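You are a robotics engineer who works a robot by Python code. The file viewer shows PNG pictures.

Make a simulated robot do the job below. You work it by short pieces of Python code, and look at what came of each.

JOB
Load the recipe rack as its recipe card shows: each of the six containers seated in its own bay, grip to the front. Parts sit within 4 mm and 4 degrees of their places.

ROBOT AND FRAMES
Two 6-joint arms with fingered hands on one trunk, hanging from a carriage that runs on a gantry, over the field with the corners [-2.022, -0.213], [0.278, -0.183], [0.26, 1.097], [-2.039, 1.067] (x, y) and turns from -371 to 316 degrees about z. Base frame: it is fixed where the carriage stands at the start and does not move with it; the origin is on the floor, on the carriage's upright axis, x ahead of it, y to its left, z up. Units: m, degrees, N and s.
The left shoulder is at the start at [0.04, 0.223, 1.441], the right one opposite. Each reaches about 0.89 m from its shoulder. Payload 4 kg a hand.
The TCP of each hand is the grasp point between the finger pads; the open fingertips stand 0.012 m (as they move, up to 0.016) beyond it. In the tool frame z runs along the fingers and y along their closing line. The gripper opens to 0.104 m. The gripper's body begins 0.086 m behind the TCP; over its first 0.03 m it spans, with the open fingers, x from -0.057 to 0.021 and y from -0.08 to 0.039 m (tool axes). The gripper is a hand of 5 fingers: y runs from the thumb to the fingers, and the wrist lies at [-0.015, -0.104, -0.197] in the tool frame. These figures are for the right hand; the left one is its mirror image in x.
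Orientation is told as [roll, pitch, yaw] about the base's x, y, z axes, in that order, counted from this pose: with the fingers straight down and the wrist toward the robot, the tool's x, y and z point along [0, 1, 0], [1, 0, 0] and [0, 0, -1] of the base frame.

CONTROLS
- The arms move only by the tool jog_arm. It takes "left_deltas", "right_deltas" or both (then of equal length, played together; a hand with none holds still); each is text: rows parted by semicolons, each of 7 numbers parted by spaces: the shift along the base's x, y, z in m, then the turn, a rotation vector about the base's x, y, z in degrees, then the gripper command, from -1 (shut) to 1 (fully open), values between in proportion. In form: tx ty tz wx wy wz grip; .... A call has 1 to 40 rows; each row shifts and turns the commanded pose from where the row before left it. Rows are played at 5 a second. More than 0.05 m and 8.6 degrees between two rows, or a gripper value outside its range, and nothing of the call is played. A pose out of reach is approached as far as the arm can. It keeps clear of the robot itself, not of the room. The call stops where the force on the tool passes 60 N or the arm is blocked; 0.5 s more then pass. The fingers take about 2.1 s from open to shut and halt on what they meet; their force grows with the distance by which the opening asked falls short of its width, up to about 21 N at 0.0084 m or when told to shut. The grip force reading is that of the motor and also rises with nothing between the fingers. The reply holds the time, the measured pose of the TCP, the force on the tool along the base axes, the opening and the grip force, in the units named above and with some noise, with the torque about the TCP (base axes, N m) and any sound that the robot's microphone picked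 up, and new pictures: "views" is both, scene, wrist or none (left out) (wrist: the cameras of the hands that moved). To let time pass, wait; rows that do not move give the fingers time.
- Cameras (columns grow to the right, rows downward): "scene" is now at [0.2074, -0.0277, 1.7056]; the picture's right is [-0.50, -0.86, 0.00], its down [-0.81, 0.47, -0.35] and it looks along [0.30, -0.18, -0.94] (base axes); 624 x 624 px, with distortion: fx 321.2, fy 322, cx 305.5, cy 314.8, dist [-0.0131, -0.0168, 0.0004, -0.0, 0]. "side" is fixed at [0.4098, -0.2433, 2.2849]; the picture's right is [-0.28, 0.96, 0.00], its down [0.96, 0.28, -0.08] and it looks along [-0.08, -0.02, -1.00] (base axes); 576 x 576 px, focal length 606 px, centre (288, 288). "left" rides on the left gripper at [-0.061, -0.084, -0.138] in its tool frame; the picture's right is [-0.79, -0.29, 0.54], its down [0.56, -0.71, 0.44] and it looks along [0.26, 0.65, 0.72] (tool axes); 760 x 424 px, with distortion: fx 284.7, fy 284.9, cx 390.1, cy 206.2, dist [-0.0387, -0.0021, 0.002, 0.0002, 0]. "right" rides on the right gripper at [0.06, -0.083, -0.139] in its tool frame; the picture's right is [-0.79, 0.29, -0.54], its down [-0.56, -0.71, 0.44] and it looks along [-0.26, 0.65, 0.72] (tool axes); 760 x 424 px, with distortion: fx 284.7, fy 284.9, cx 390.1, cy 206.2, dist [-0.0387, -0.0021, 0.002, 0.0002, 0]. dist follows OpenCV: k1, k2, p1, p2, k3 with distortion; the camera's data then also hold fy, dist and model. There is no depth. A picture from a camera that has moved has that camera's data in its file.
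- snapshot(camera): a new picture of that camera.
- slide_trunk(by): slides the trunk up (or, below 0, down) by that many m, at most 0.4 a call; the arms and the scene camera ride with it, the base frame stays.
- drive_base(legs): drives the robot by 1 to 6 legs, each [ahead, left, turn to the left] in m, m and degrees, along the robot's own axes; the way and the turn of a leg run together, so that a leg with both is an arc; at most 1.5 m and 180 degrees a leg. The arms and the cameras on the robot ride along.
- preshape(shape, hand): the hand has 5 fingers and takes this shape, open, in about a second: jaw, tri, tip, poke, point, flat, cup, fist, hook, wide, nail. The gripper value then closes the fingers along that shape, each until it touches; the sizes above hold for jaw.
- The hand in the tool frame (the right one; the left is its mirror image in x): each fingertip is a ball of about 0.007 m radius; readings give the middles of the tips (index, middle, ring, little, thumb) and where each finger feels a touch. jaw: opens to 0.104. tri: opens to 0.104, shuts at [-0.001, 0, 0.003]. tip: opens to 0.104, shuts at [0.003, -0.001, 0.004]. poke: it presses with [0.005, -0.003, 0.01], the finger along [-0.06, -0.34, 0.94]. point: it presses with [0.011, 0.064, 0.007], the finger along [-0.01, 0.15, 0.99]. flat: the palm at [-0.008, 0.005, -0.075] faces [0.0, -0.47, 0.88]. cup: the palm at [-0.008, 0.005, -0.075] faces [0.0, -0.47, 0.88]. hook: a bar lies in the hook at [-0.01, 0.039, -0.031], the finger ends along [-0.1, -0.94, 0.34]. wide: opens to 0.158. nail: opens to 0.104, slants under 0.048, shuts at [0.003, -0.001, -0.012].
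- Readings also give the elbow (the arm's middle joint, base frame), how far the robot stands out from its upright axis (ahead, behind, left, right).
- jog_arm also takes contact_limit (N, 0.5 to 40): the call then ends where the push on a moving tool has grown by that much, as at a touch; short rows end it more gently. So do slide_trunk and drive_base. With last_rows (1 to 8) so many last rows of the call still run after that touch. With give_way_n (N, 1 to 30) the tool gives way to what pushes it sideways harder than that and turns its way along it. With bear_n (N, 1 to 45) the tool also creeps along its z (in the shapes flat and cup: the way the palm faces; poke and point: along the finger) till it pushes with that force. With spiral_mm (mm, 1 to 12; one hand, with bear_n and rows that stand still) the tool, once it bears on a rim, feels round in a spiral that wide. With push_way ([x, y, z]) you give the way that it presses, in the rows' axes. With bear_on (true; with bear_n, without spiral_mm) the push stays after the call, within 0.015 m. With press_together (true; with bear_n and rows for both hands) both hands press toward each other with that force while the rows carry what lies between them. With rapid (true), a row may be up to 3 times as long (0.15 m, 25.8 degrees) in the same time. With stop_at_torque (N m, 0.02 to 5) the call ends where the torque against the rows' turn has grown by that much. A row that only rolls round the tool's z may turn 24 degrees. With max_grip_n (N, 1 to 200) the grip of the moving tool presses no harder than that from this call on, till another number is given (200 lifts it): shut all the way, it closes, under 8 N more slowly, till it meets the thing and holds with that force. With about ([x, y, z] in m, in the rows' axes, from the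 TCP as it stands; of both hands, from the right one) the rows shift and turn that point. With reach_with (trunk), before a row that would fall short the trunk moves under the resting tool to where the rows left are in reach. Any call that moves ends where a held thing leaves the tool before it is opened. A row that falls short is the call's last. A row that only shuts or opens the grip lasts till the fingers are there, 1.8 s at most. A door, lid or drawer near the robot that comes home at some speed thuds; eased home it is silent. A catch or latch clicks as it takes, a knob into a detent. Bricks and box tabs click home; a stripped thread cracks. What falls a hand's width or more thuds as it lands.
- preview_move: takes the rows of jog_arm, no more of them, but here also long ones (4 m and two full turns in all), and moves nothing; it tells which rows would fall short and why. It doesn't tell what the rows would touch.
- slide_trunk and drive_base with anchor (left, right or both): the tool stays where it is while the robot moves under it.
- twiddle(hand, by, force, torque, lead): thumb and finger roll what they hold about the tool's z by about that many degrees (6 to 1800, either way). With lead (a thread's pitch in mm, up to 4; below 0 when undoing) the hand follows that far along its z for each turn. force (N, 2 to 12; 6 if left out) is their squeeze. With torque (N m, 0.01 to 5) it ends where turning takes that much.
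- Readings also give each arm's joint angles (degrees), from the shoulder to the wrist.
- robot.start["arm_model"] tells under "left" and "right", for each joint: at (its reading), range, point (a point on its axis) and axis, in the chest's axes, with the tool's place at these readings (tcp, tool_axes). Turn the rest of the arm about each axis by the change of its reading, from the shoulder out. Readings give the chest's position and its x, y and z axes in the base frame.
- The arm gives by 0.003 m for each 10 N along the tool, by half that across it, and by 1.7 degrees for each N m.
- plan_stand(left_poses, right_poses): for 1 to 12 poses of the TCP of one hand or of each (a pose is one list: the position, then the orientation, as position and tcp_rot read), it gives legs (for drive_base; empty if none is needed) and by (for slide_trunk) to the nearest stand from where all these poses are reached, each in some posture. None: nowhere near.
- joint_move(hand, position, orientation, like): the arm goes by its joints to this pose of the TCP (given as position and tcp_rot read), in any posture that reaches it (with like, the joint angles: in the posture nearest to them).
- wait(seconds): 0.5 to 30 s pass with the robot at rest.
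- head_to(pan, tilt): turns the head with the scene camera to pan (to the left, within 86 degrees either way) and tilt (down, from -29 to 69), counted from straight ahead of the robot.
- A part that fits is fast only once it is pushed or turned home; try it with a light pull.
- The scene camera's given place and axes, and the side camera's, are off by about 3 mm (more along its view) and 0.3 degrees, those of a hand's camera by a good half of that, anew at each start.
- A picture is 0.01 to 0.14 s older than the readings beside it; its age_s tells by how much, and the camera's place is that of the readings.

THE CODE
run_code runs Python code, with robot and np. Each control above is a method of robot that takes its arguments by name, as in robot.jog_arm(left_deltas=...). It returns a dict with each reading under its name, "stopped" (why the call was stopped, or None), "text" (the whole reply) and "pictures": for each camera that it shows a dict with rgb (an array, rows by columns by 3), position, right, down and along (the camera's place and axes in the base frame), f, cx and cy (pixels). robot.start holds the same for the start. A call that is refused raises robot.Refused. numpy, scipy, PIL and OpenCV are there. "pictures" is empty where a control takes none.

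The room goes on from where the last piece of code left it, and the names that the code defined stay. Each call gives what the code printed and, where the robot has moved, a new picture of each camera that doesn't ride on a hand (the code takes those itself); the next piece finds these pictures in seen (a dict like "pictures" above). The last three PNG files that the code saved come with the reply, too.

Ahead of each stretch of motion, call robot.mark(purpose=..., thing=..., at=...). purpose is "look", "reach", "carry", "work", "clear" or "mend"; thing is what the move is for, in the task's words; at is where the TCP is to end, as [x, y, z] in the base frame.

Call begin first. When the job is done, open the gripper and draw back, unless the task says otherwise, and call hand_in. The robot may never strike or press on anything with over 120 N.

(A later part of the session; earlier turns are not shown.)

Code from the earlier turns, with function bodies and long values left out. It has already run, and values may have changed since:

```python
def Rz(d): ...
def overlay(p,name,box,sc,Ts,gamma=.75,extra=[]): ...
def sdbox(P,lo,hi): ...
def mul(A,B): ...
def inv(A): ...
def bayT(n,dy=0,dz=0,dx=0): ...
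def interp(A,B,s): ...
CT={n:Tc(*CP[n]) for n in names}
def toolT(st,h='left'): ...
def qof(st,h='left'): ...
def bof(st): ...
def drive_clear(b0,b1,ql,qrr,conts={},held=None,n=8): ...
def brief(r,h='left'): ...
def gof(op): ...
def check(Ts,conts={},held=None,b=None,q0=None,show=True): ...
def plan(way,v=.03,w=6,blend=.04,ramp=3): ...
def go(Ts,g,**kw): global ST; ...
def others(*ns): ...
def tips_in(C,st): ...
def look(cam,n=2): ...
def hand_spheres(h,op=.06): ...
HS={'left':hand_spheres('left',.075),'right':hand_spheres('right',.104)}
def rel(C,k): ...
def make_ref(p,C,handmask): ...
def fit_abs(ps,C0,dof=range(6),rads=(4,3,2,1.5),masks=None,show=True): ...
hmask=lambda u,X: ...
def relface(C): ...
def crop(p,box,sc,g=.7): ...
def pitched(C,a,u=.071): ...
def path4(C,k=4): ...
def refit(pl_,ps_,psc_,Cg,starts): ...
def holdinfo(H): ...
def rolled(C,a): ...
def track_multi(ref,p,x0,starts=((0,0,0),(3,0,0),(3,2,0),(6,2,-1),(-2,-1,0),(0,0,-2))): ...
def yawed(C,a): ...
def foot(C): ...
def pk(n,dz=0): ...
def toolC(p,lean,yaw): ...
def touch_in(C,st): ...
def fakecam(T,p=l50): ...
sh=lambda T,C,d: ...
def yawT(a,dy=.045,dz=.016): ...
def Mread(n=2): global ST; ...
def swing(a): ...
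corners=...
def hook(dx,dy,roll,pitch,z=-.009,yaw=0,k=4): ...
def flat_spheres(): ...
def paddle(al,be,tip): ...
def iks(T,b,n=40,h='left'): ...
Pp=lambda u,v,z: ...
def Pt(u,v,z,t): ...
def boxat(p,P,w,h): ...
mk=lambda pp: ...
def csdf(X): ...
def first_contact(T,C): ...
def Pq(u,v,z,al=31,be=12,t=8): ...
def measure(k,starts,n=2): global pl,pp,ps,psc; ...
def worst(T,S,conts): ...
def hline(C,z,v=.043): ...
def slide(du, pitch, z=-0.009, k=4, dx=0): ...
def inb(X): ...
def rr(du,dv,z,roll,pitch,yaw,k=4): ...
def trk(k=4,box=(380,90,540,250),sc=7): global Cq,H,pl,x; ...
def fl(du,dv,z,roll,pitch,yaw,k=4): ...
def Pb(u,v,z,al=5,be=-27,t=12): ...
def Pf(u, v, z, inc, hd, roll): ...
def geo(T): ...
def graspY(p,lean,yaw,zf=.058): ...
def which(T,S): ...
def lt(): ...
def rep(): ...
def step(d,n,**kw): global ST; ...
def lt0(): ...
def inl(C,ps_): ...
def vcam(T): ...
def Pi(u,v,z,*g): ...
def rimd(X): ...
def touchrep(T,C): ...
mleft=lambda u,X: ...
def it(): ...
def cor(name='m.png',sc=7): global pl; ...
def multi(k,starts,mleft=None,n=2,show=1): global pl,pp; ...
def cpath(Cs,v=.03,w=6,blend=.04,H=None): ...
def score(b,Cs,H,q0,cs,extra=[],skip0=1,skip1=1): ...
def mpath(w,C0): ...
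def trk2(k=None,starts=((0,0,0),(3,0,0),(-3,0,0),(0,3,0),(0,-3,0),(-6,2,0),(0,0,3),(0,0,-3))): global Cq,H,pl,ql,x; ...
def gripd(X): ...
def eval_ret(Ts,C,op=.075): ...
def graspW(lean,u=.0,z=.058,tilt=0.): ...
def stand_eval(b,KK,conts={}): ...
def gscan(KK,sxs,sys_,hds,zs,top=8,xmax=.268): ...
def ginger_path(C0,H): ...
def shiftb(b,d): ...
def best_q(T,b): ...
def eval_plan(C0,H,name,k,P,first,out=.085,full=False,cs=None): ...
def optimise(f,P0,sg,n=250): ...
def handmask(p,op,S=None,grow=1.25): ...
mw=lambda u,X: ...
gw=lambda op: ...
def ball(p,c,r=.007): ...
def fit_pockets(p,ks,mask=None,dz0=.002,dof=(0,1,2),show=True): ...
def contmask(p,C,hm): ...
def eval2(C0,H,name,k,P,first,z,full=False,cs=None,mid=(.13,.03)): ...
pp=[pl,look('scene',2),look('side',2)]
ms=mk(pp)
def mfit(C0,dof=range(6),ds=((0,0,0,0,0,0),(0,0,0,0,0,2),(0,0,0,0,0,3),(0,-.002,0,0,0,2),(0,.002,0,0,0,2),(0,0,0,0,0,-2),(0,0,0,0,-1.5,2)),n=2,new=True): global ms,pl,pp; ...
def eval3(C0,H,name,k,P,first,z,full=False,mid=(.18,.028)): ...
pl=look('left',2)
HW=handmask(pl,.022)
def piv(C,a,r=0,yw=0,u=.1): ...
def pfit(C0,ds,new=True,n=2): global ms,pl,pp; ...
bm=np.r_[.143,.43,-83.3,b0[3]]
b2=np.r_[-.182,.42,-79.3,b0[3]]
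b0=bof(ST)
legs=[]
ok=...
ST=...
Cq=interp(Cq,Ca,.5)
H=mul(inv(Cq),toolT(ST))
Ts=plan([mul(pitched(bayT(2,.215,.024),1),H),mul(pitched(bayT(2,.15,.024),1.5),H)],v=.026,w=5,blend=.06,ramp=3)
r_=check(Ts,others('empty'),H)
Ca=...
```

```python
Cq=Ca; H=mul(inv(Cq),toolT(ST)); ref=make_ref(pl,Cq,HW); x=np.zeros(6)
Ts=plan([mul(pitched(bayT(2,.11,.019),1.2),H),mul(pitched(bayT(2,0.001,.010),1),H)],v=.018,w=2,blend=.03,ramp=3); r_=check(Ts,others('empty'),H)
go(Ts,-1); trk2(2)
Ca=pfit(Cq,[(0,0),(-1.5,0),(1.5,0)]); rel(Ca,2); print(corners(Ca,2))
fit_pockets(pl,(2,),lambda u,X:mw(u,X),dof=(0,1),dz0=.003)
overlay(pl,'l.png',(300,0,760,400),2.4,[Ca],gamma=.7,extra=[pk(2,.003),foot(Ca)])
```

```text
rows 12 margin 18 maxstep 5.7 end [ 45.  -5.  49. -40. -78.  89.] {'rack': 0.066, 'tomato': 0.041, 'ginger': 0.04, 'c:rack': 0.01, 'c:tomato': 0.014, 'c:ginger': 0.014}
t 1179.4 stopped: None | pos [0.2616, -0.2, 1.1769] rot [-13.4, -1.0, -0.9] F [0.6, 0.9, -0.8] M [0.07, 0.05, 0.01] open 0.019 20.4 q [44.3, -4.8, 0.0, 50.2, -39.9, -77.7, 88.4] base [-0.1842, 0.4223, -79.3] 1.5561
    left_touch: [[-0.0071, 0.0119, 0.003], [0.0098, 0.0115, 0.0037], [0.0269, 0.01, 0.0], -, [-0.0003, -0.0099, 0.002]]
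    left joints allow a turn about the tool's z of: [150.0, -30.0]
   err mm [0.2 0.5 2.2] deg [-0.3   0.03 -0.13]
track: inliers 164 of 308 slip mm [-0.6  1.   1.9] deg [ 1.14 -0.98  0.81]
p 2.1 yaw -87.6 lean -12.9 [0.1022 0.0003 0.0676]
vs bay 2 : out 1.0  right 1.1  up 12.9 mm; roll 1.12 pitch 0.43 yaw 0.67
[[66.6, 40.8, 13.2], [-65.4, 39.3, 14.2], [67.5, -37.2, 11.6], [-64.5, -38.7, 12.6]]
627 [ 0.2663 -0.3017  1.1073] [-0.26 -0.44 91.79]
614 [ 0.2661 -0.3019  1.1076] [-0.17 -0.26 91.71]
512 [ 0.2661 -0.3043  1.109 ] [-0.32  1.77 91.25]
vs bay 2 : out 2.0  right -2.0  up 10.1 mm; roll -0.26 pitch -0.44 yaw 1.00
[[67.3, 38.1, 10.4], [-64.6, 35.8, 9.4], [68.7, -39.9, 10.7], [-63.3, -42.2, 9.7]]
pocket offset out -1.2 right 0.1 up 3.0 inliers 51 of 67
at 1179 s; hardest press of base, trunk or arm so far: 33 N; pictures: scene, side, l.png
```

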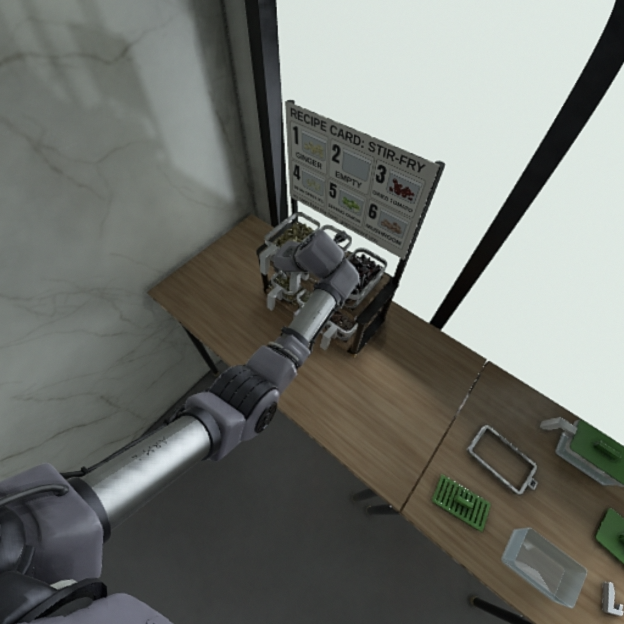

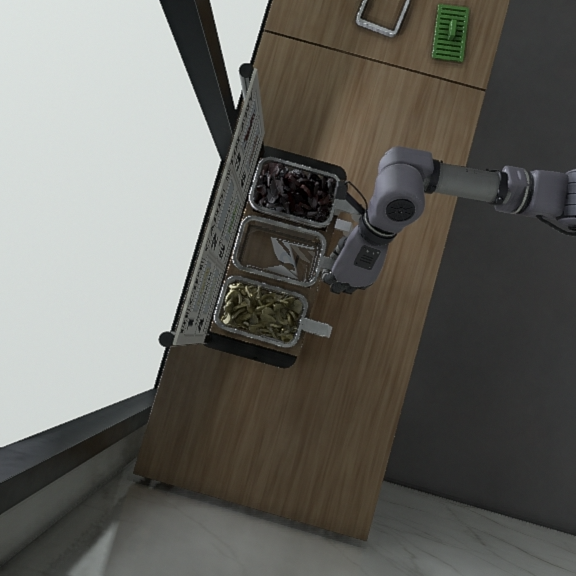

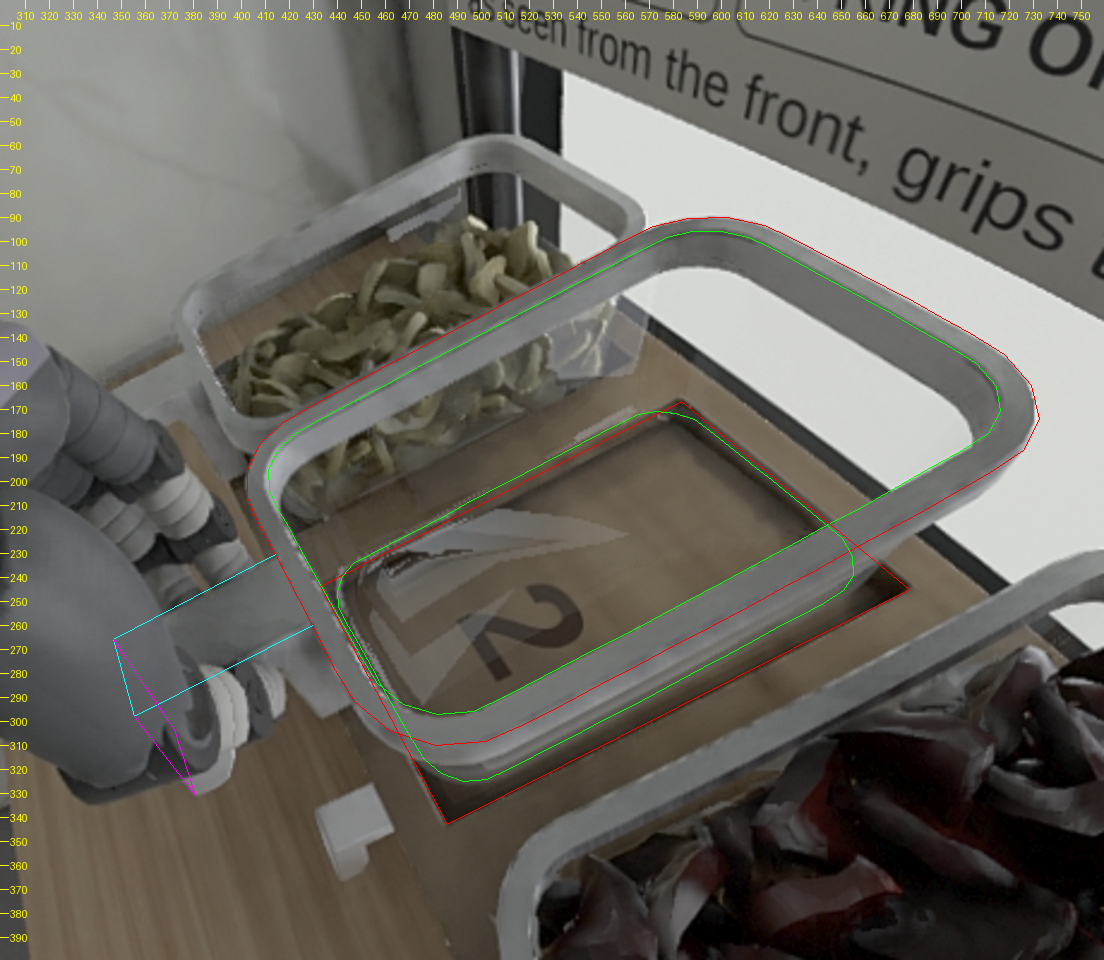

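```python
Cq=Ca; H=mul(inv(Cq),toolT(ST)); ref=make_ref(pl,Cq,HW); x=np.zeros(6)
W=lambda z,a:mul(piv(bayT(2,-.0005,z),a,0,-.2,u=0.),H)
Ts=plan([W(.0065,.7),W(-.0085,.4)],v=.003,w=.8,blend=.002,ramp=1); print(len(Ts))
go(Ts,-1,contact_limit=4); trk2(2)
Ca=pfit(Cq,[(0,0),(-1.5,0),(1.5,0)]); rel(Ca,2); print(corners(Ca,2))
overlay(pl,'l.png',(300,0,760,400),2.4,[Ca],gamma=.7,extra=[pk(2,.003)])
```

```text
8
t 1181.3 stopped: None | pos [0.2623, -0.2015, 1.1567] rot [-14.4, -1.1, -1.7] F [1.0, 0.1, 0.8] M [0.06, 0.02, 0.05] open 0.0189 20.5 q [43.3, -4.5, 0.0, 48.1, -40.0, -73.9, 89.9] base [-0.1842, 0.4223, -79.3] 1.5561
    left_touch: [[-0.0072, 0.0117, 0.0025], [0.0104, 0.0109, 0.0027], [0.0272, 0.0115, -0.0001], -, [0.0004, -0.0093, 0.0015]]
    left joints allow a turn about the tool's z of: [150.0, -30.0]
   err mm [ 0.3  0.4 -0.2] deg [-0.16 -0.31  0.39]
track: inliers 239 of 301 slip mm [ 0.6 -0.1 -0.1] deg [ 0.04  0.54 -0.84]
p 0.8 yaw -88.3 lean -13.5 [0.1012 0.0027 0.0677]
vs bay 2 : out 0.0  right -1.0  up -6.7 mm; roll -0.24 pitch 0.89 yaw -0.78
[[66.5, 37.1, -7.8], [-65.4, 38.9, -5.8], [65.5, -40.9, -7.5], [-66.5, -39.1, -5.5]]
563 [ 0.2643 -0.3033  1.0912] [ 0.18  0.51 90.27]
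560 [ 0.2643 -0.3033  1.0912] [ 0.18  0.5  90.29]
469 [ 0.2634 -0.3063  1.0932] [ 0.44  2.99 89.8 ]
vs bay 2 : out 0.4  right -0.0  up -6.0 mm; roll 0.18 pitch 0.51 yaw -0.51
[[66.8, 38.4, -6.5], [-65.2, 39.6, -5.3], [66.1, -39.6, -6.7], [-65.9, -38.4, -5.6]]
at 1181 s; hardest press of base, trunk or arm so far: 33 N; pictures: scene, side, l.png
```

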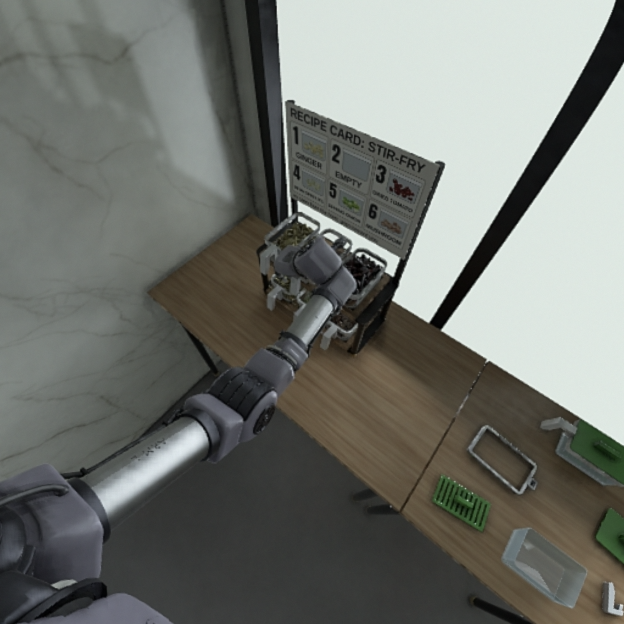

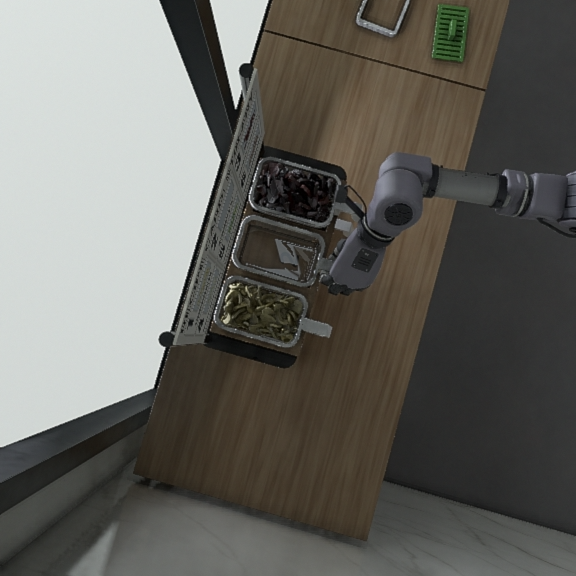

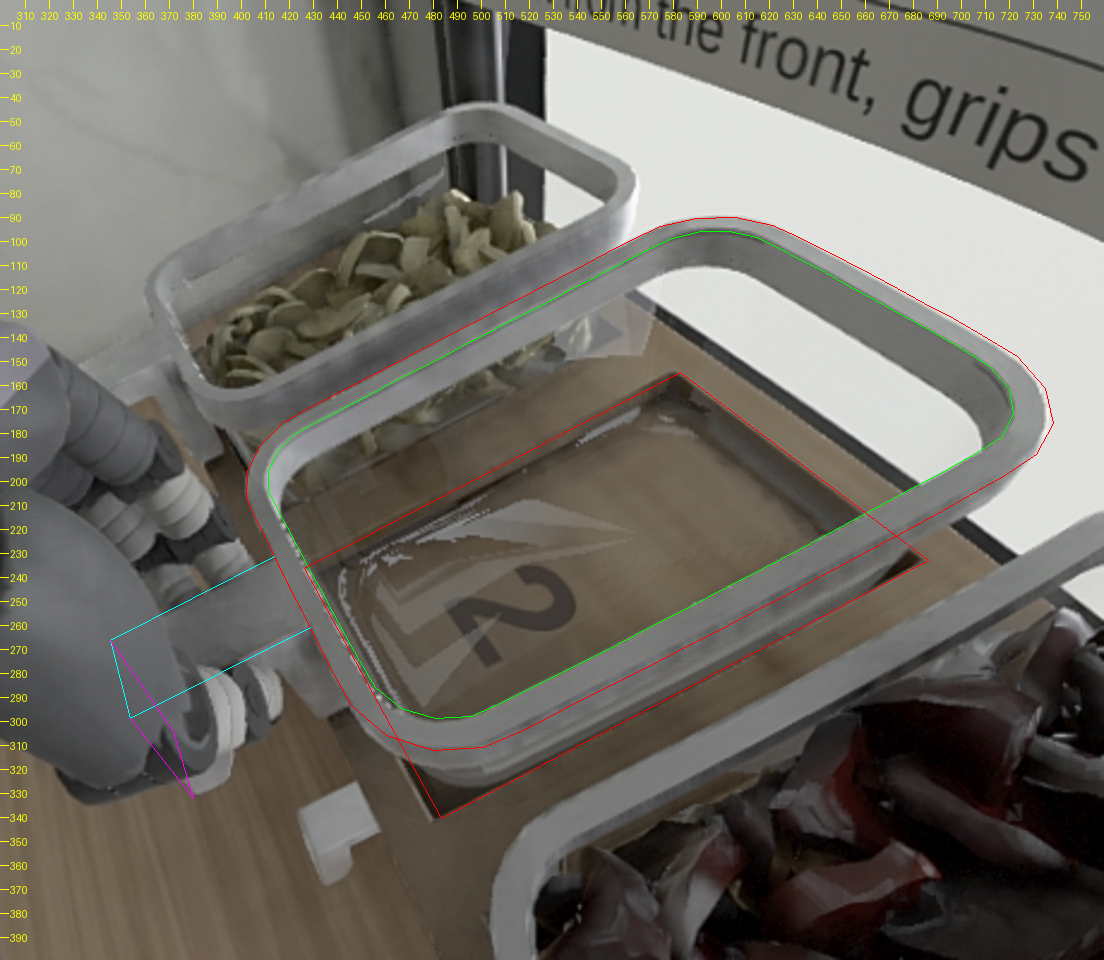

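```python
T=toolT(ST); Tend=(Rz(-20)@T[0],T[1]+[0,.17,.02])
robot.mark(purpose='clear',thing='empty container',at=Tend[1].round(3).tolist())
go([T]*4,gof(.055))
pl=look('left',1); HW=handmask(pl,.055)
Ca=pfit(Ca,[(0,0),(-1,0)]); rel(Ca,2); print(corners(Ca,2)); tp=tips_in(Ca,ST); print(tp)
CT['empty']=bayT(2,0,-.007); HS['left']=hand_spheres('left',.055)
Ts=plan([(T[0],T[1]+[0,.06,.022]),Tend],v=.028,w=5,blend=.03,ramp=3); r_=check(Ts,others('empty'))
print([worst(T_,HS['left'],CT).get('empty') for T_ in Ts])
if 'left_touch' not in ST and np.abs(tp[:,1]).min()>24 and r_ is not None and min(r_[1].values())>.02 and (mul(inv(bayT(2)),Ca)[1][2]<-.004):
    n=len(Ts); go(Ts,np.r_[[gof(.055)]*4,np.linspace(gof(.06),1,n-4)])
```

```text
t 1183.5 stopped: None | pos [0.2629, -0.2012, 1.1562] rot [-14.5, -1.1, -1.8] F [-0.6, 0.4, -0.5] M [0.02, -0.03, -0.02] open 0.0541 0.0 q [43.2, -4.5, 0.0, 48.2, -40.0, -73.7, 90.0] base [-0.1842, 0.4223, -79.3] 1.5561
    left_mean force: [0.03, 0.08, 0.66]
    right_mean force: [-0.03, -0.04, -0.13]
    left joints allow a turn about the tool's z of: [150.0, -30.0]
   err mm [ 0.6  0.3 -0.5] deg [-0.1  0.  -0.1]
597 [ 0.2645 -0.3053  1.0899] [-0.09  0.09 90.24]
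596 [ 0.2644 -0.3053  1.0899] [-0.07  0.08 90.25]
vs bay 2 : out -1.6  right -0.1  up -7.3 mm; roll -0.09 pitch 0.09 yaw -0.55
[[64.8, 38.2, -7.5], [-67.2, 39.5, -7.3], [64.1, -39.8, -7.4], [-67.9, -38.5, -7.1]]
[[ 92.9 -33.   64.9]
 [112.  -34.2  61.3]
 [130.6 -34.9  59.7]
 [154.3 -35.6  66.3]
 [104.   36.   63.4]]
rows 10 margin 19 maxstep 8.8 end [ 11.   3. 106. -22. -85.  58.] {'rack': 0.052, 'tomato': 0.031, 'ginger': 0.024}
[0.008, 0.014, 0.014, 0.02, 0.036, None, None, None, None, None]
t 1186.0 stopped: None | pos [0.2621, -0.0325, 1.1776] rot [-14.1, -1.0, -22.0] F [-0.7, -0.2, 0.0] M [0.02, 0.01, -0.01] open 0.0927 0.0 q [11.6, 2.7, 0.0, 105.7, -21.9, -85.0, 57.6] base [-0.1842, 0.4223, -79.3] 1.5561
    left joints allow a turn about the tool's z of: [170.0, -60.0]
   err mm [-0.2 -1.   0.9] deg [ 0.32 -0.02 -0.29]
at 1186 s; hardest press of base, trunk or arm so far: 33 N; pictures: scene, side
```

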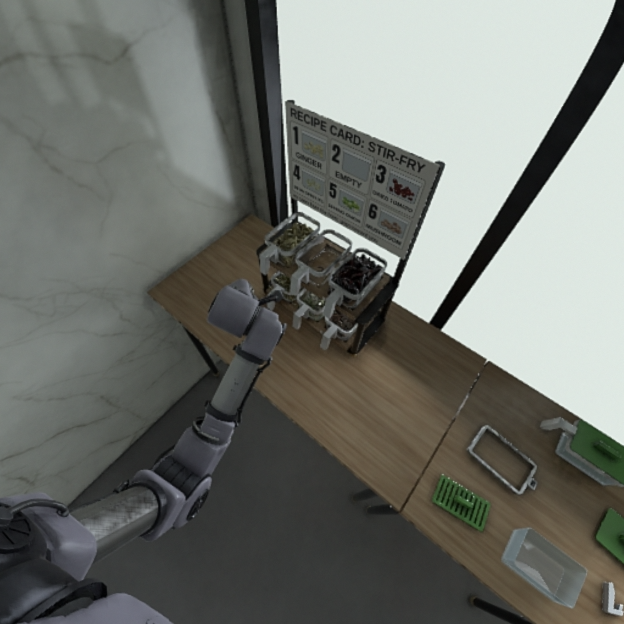

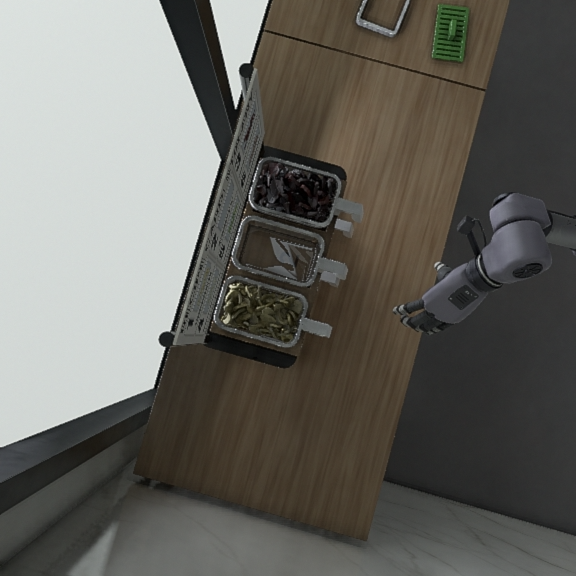

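```python
pl=look('left',4); pp=[pl,look('scene',4),look('side',4)]; HW=handmask(pl,.104)
ms=mk(pp); m0=ms[0]; ms[0]=lambda u,X: mw(np.nan_to_num(u),X)&m0(u,X)&(((X-pl['position'])@pl['along'])/np.linalg.norm(X-pl['position'],axis=1)>.55)
FIN={}
for k in range(1,7):
    z=-.007 if k<4 else -.009; out=[]
    for d in ((0,0,0),(0,0,.004),(.003,0,0),(0,.003,0),(0,-.003,0)):
        C=fit_abs(pp,bayT(k,d[0],z+d[2],d[1]),rads=(3,2,1.5),masks=ms,show=False); out.append((inl(C,pp),C))
    out.sort(key=lambda o:-o[0]); FIN[k]=out[0][1]; print(out[0][0],end=' '); rel(FIN[k],k)
overlay(pl,'l.png',(380,0,760,424),2.6,[],gamma=.7)
overlay(pp[1],'s.png',(235,90,455,360),4,[],gamma=.7)
overlay(pp[2],'t.png',(140,120,420,400),3.6,[bayT(k,0,-.007) for k in (1,2,3)],gamma=.7)
```

```text
773 vs bay 1 : out -0.4  right -0.3  up -6.2 mm; roll 0.34 pitch 0.02 yaw -0.60
730 vs bay 2 : out -1.0  right -0.4  up -6.6 mm; roll 0.11 pitch -0.03 yaw -0.41
543 vs bay 3 : out -1.1  right -0.1  up -7.3 mm; roll -0.13 pitch -0.17 yaw -0.37
317 vs bay 4 : out 0.9  right -2.4  up -9.2 mm; roll -0.10 pitch -1.33 yaw 1.19
347 vs bay 5 : out 1.8  right -0.4  up -13.1 mm; roll 0.36 pitch -2.55 yaw 0.06
358 vs bay 6 : out 0.5  right -1.0  up -10.1 mm; roll -0.59 pitch -0.88 yaw 0.42
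at 1186 s; hardest press of base, trunk or arm so far: 33 N; pictures: l.png, s.png, t.png
```

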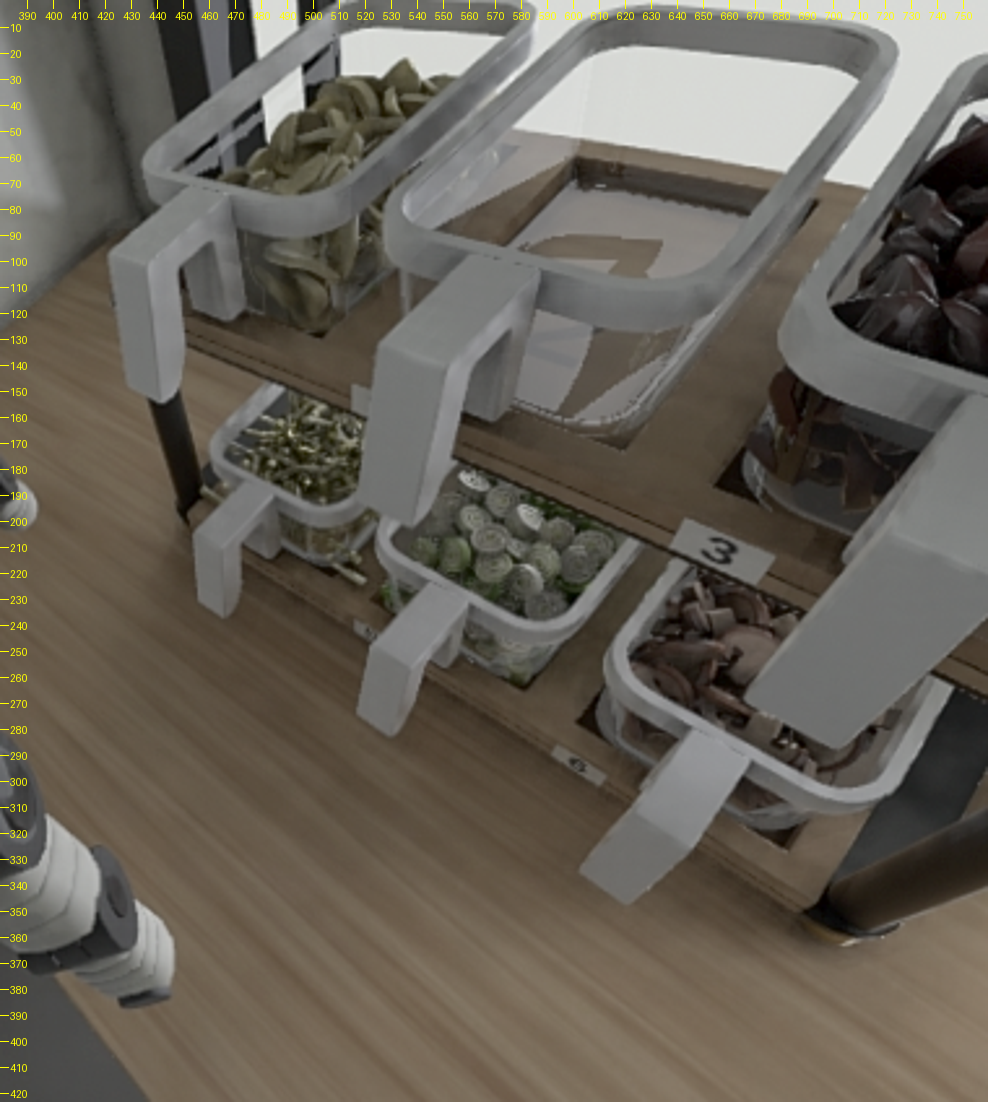

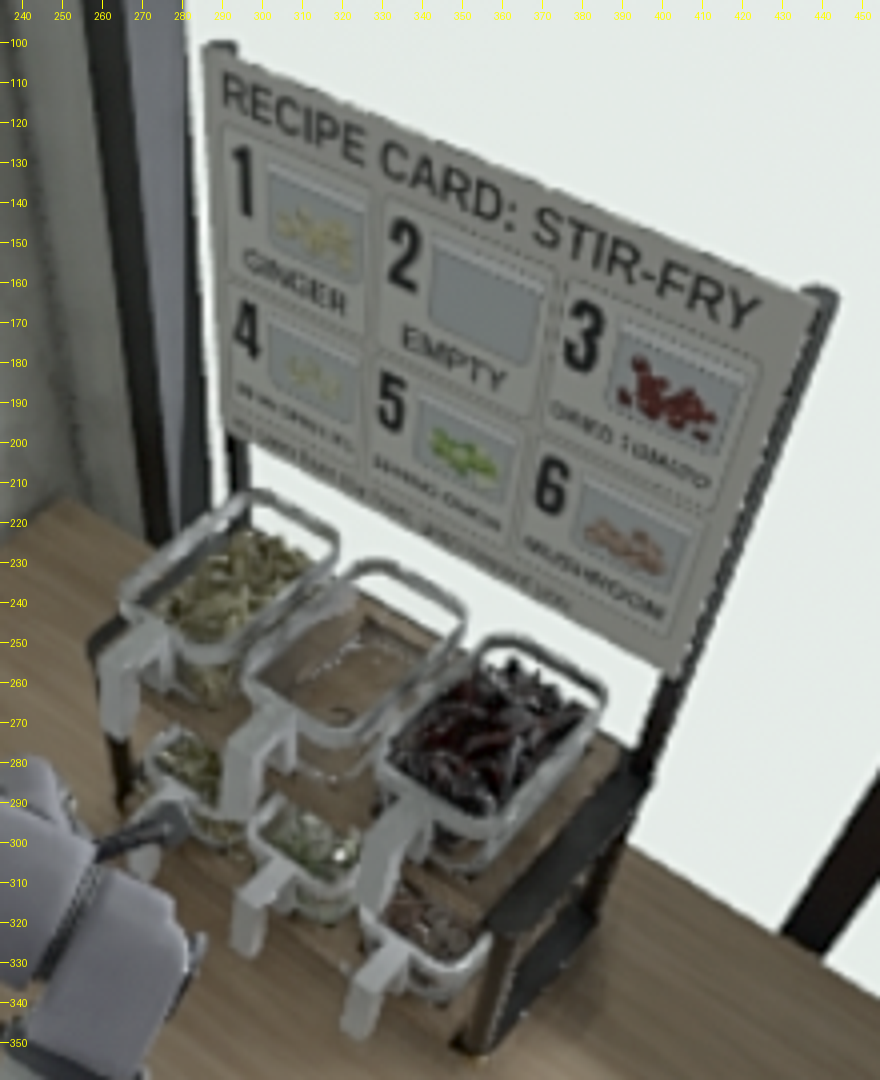

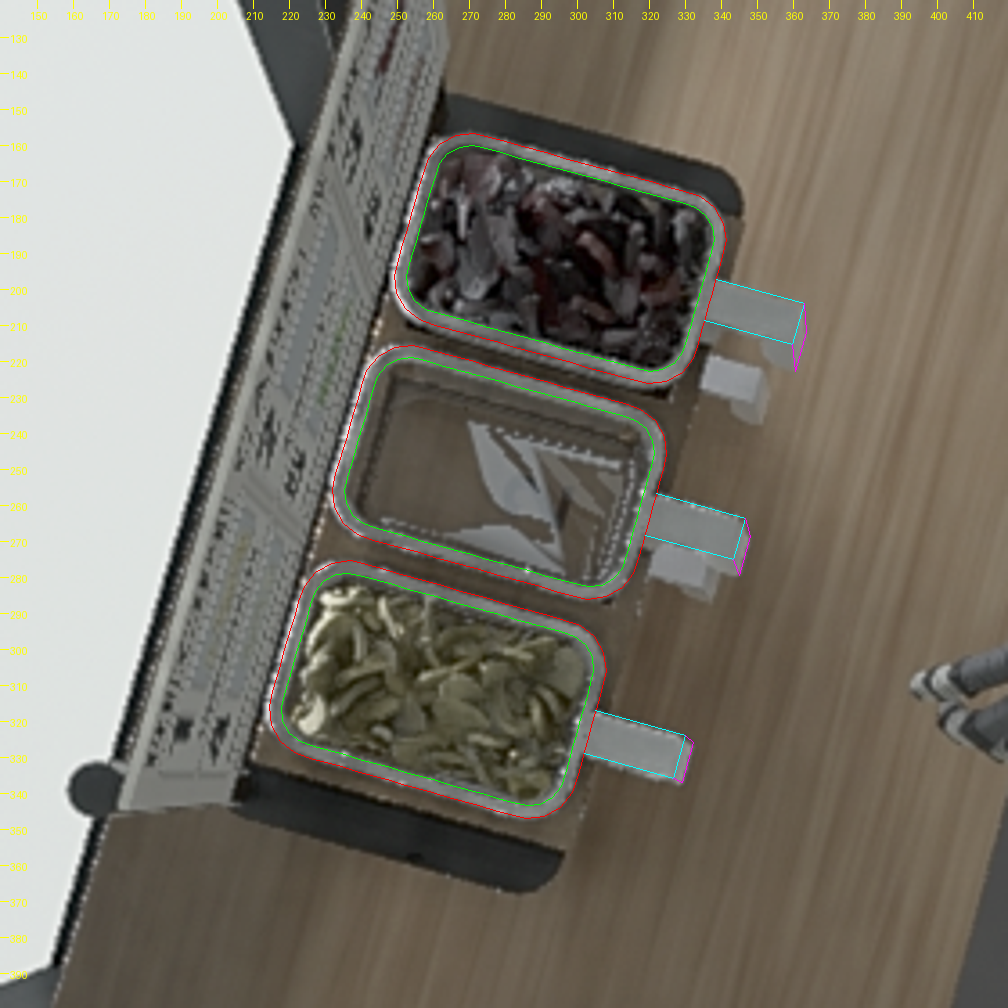

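```python
def vis_mask(p,k):
    def m(u,X):
        ok=np.ones(len(X),bool); c=p['position']
        for s in np.linspace(.04,.9,40):
            P=X+(c-X)*s
            for j in (1,2,3):
                L=(P-FIN[j][1])@FIN[j][0]; ok&=sdbox(L,[.08,-.013,.003],[.14,.013,.075])>0
        return ok
    return m
for k in (4,5,6):
    mm=[(lambda u,X,a=a,b=vis_mask(p,k):a(u,X)&b(u,X)) for a,p in zip(ms,pp)]
    C=fit_abs(pp,bayT(k,0,-.009),dof=[0,1,2,5],rads=(3,2,1.5),masks=mm,show=False); print(inl(C,pp),end=' '); rel(C,k)
    C=fit_abs(pp,C,rads=(2,1.5),masks=mm,show=False); print(inl(C,pp),end=' '); rel(C,k)
overlay(pl,'l.png',(440,135,750,360),3.6,[bayT(k,0,-.009) for k in (4,5,6)],gamma=.65)
overlay(pp[1],'s.png',(140,180,624,560),2.2,[],gamma=.6)
print(ST['text'])
```

```text
314 vs bay 4 : out -0.1  right -1.0  up -6.3 mm; roll 0.00 pitch 0.00 yaw 0.59
316 vs bay 4 : out 0.7  right -2.9  up -9.7 mm; roll -0.15 pitch -1.37 yaw 1.30
325 vs bay 5 : out 0.4  right -0.1  up -7.0 mm; roll 0.00 pitch 0.00 yaw -0.11
342 vs bay 5 : out 1.6  right -0.3  up -12.0 mm; roll 0.33 pitch -2.08 yaw -0.00
331 vs bay 6 : out -0.5  right -0.3  up -8.9 mm; roll 0.00 pitch 0.00 yaw 0.37
353 vs bay 6 : out 0.4  right -1.0  up -9.8 mm; roll -0.60 pitch -0.70 yaw 0.42
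t: 1186.0
left_position: [0.2621, -0.0325, 1.1776]
left_tcp_rot: [-14.1, -1.0, -22.0]
left_contact_force: [-0.7, -0.2, 0.0]
left_wrist_torque: [0.02, 0.01, -0.01]
left_opening: 0.0927
left_grip_force: 0.0
left_shape: jaw
left_fingertips: [[-0.0103, 0.0538, 0.0038], [0.0107, 0.0535, 0.0032], [0.0305, 0.0537, 0.0012], [0.0542, 0.0488, -0.0154], [0.0005, -0.0546, 0.003]]
left_joint angles: [11.6, 2.7, 0.0, 105.7, -21.9, -85.0, 57.6]
left_elbow: [0.0789, 0.3305, 1.2254]
right_position: [-0.5293, -0.0933, 1.5966]
right_tcp_rot: [-0.2, 0.0, -79.5]
right_contact_force: [0.3, 0.3, 0.1]
right_wrist_torque: [0.0, -0.01, -0.01]
right_opening: 0.1037
right_grip_force: 0.0
right_shape: jaw
right_fingertips: [[0.011, 0.0577, 0.0027], [-0.01, 0.0592, 0.0038], [-0.0311, 0.0594, -0.0001], [-0.0548, 0.0549, -0.0179], [0.0003, -0.0594, 0.0013]]
right_joint angles: [14.4, 130.2, 0.0, 117.8, 115.8, -51.9, 27.1]
right_elbow: [-0.6567, 0.3159, 1.7788]
left joints allow a turn about the tool's z of: [170.0, -60.0]
trunk travel left (down, up): [-0.729, 0.071]
robot x, y, heading: [-0.1842, 0.4223, -79.3]
stands out: [0.577, 0.094, 0.432, 0.565]
chest position: [-0.1814, 0.4198, 1.5561]
chest axes: [[0.1873, -0.9823, 0.0001], [0.9823, 0.1873, 0.0], [0.0, 0.0001, 1.0]]
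head pan, tilt: [30.0, 58.0]
hardest press of base, trunk or arm so far: 33 N
stops so far: 1
at 1186 s; hardest press of base, trunk or arm so far: 33 N; pictures: l.png, s.png
```

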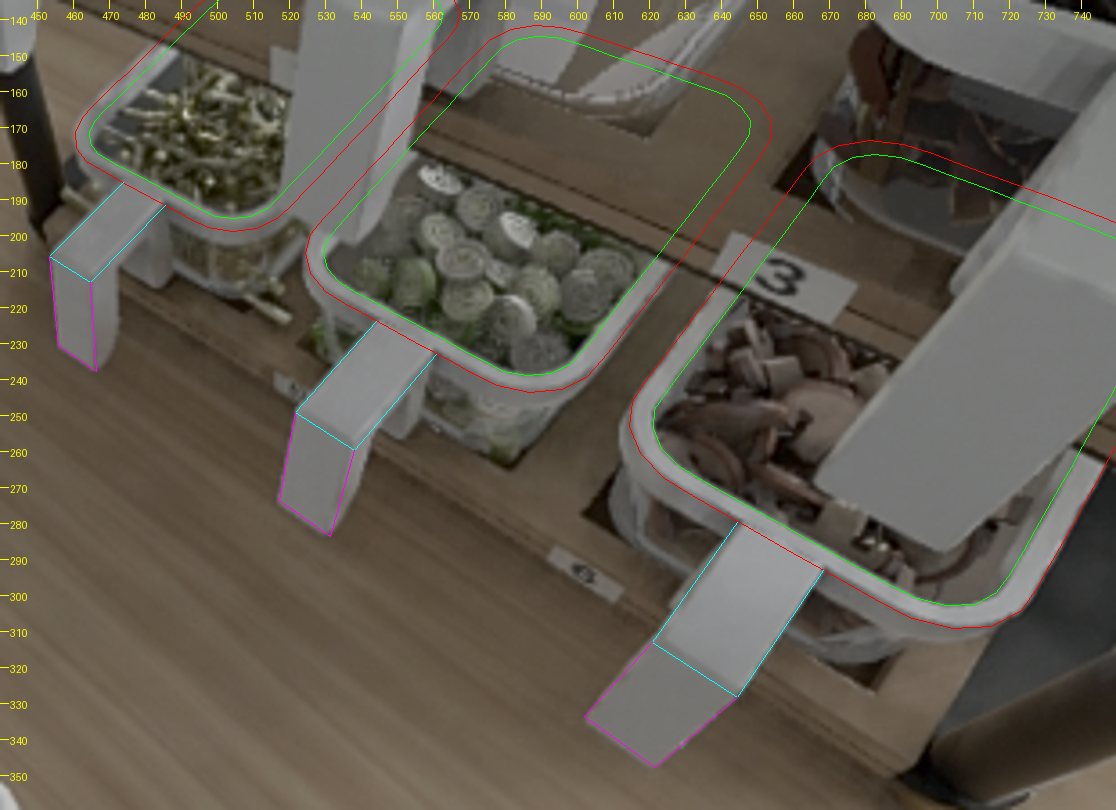

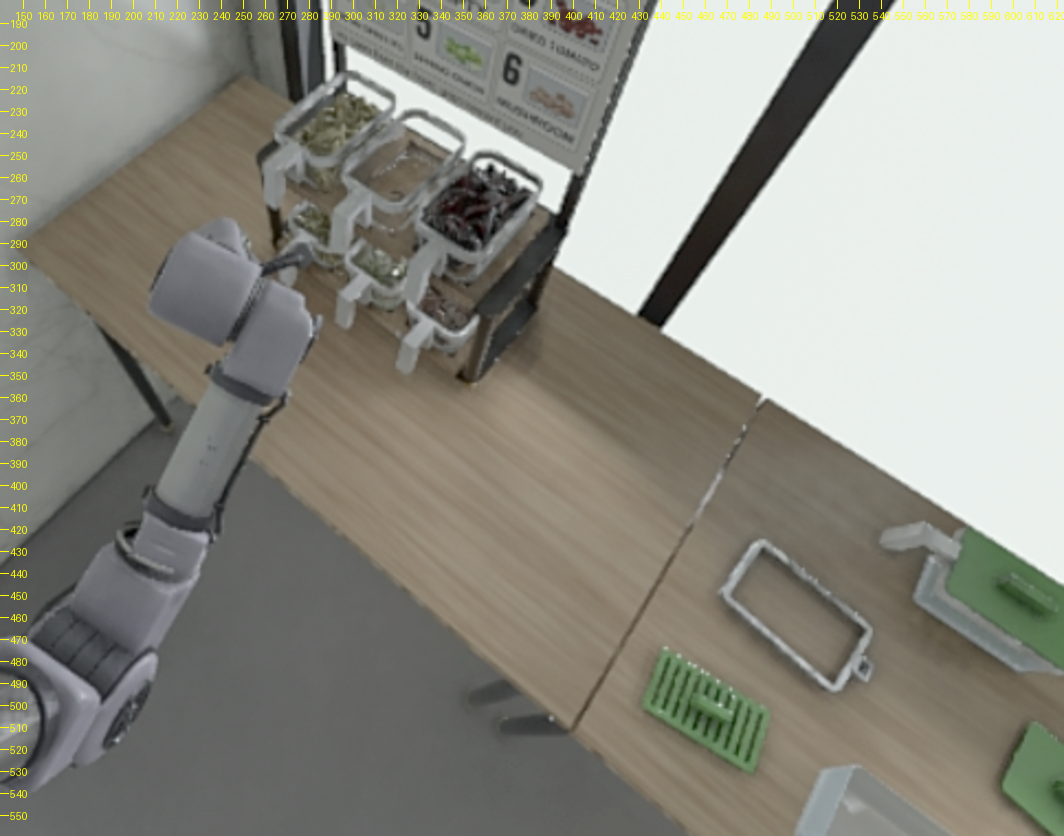

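Request:
hand_in()

```text
Handed in.
```

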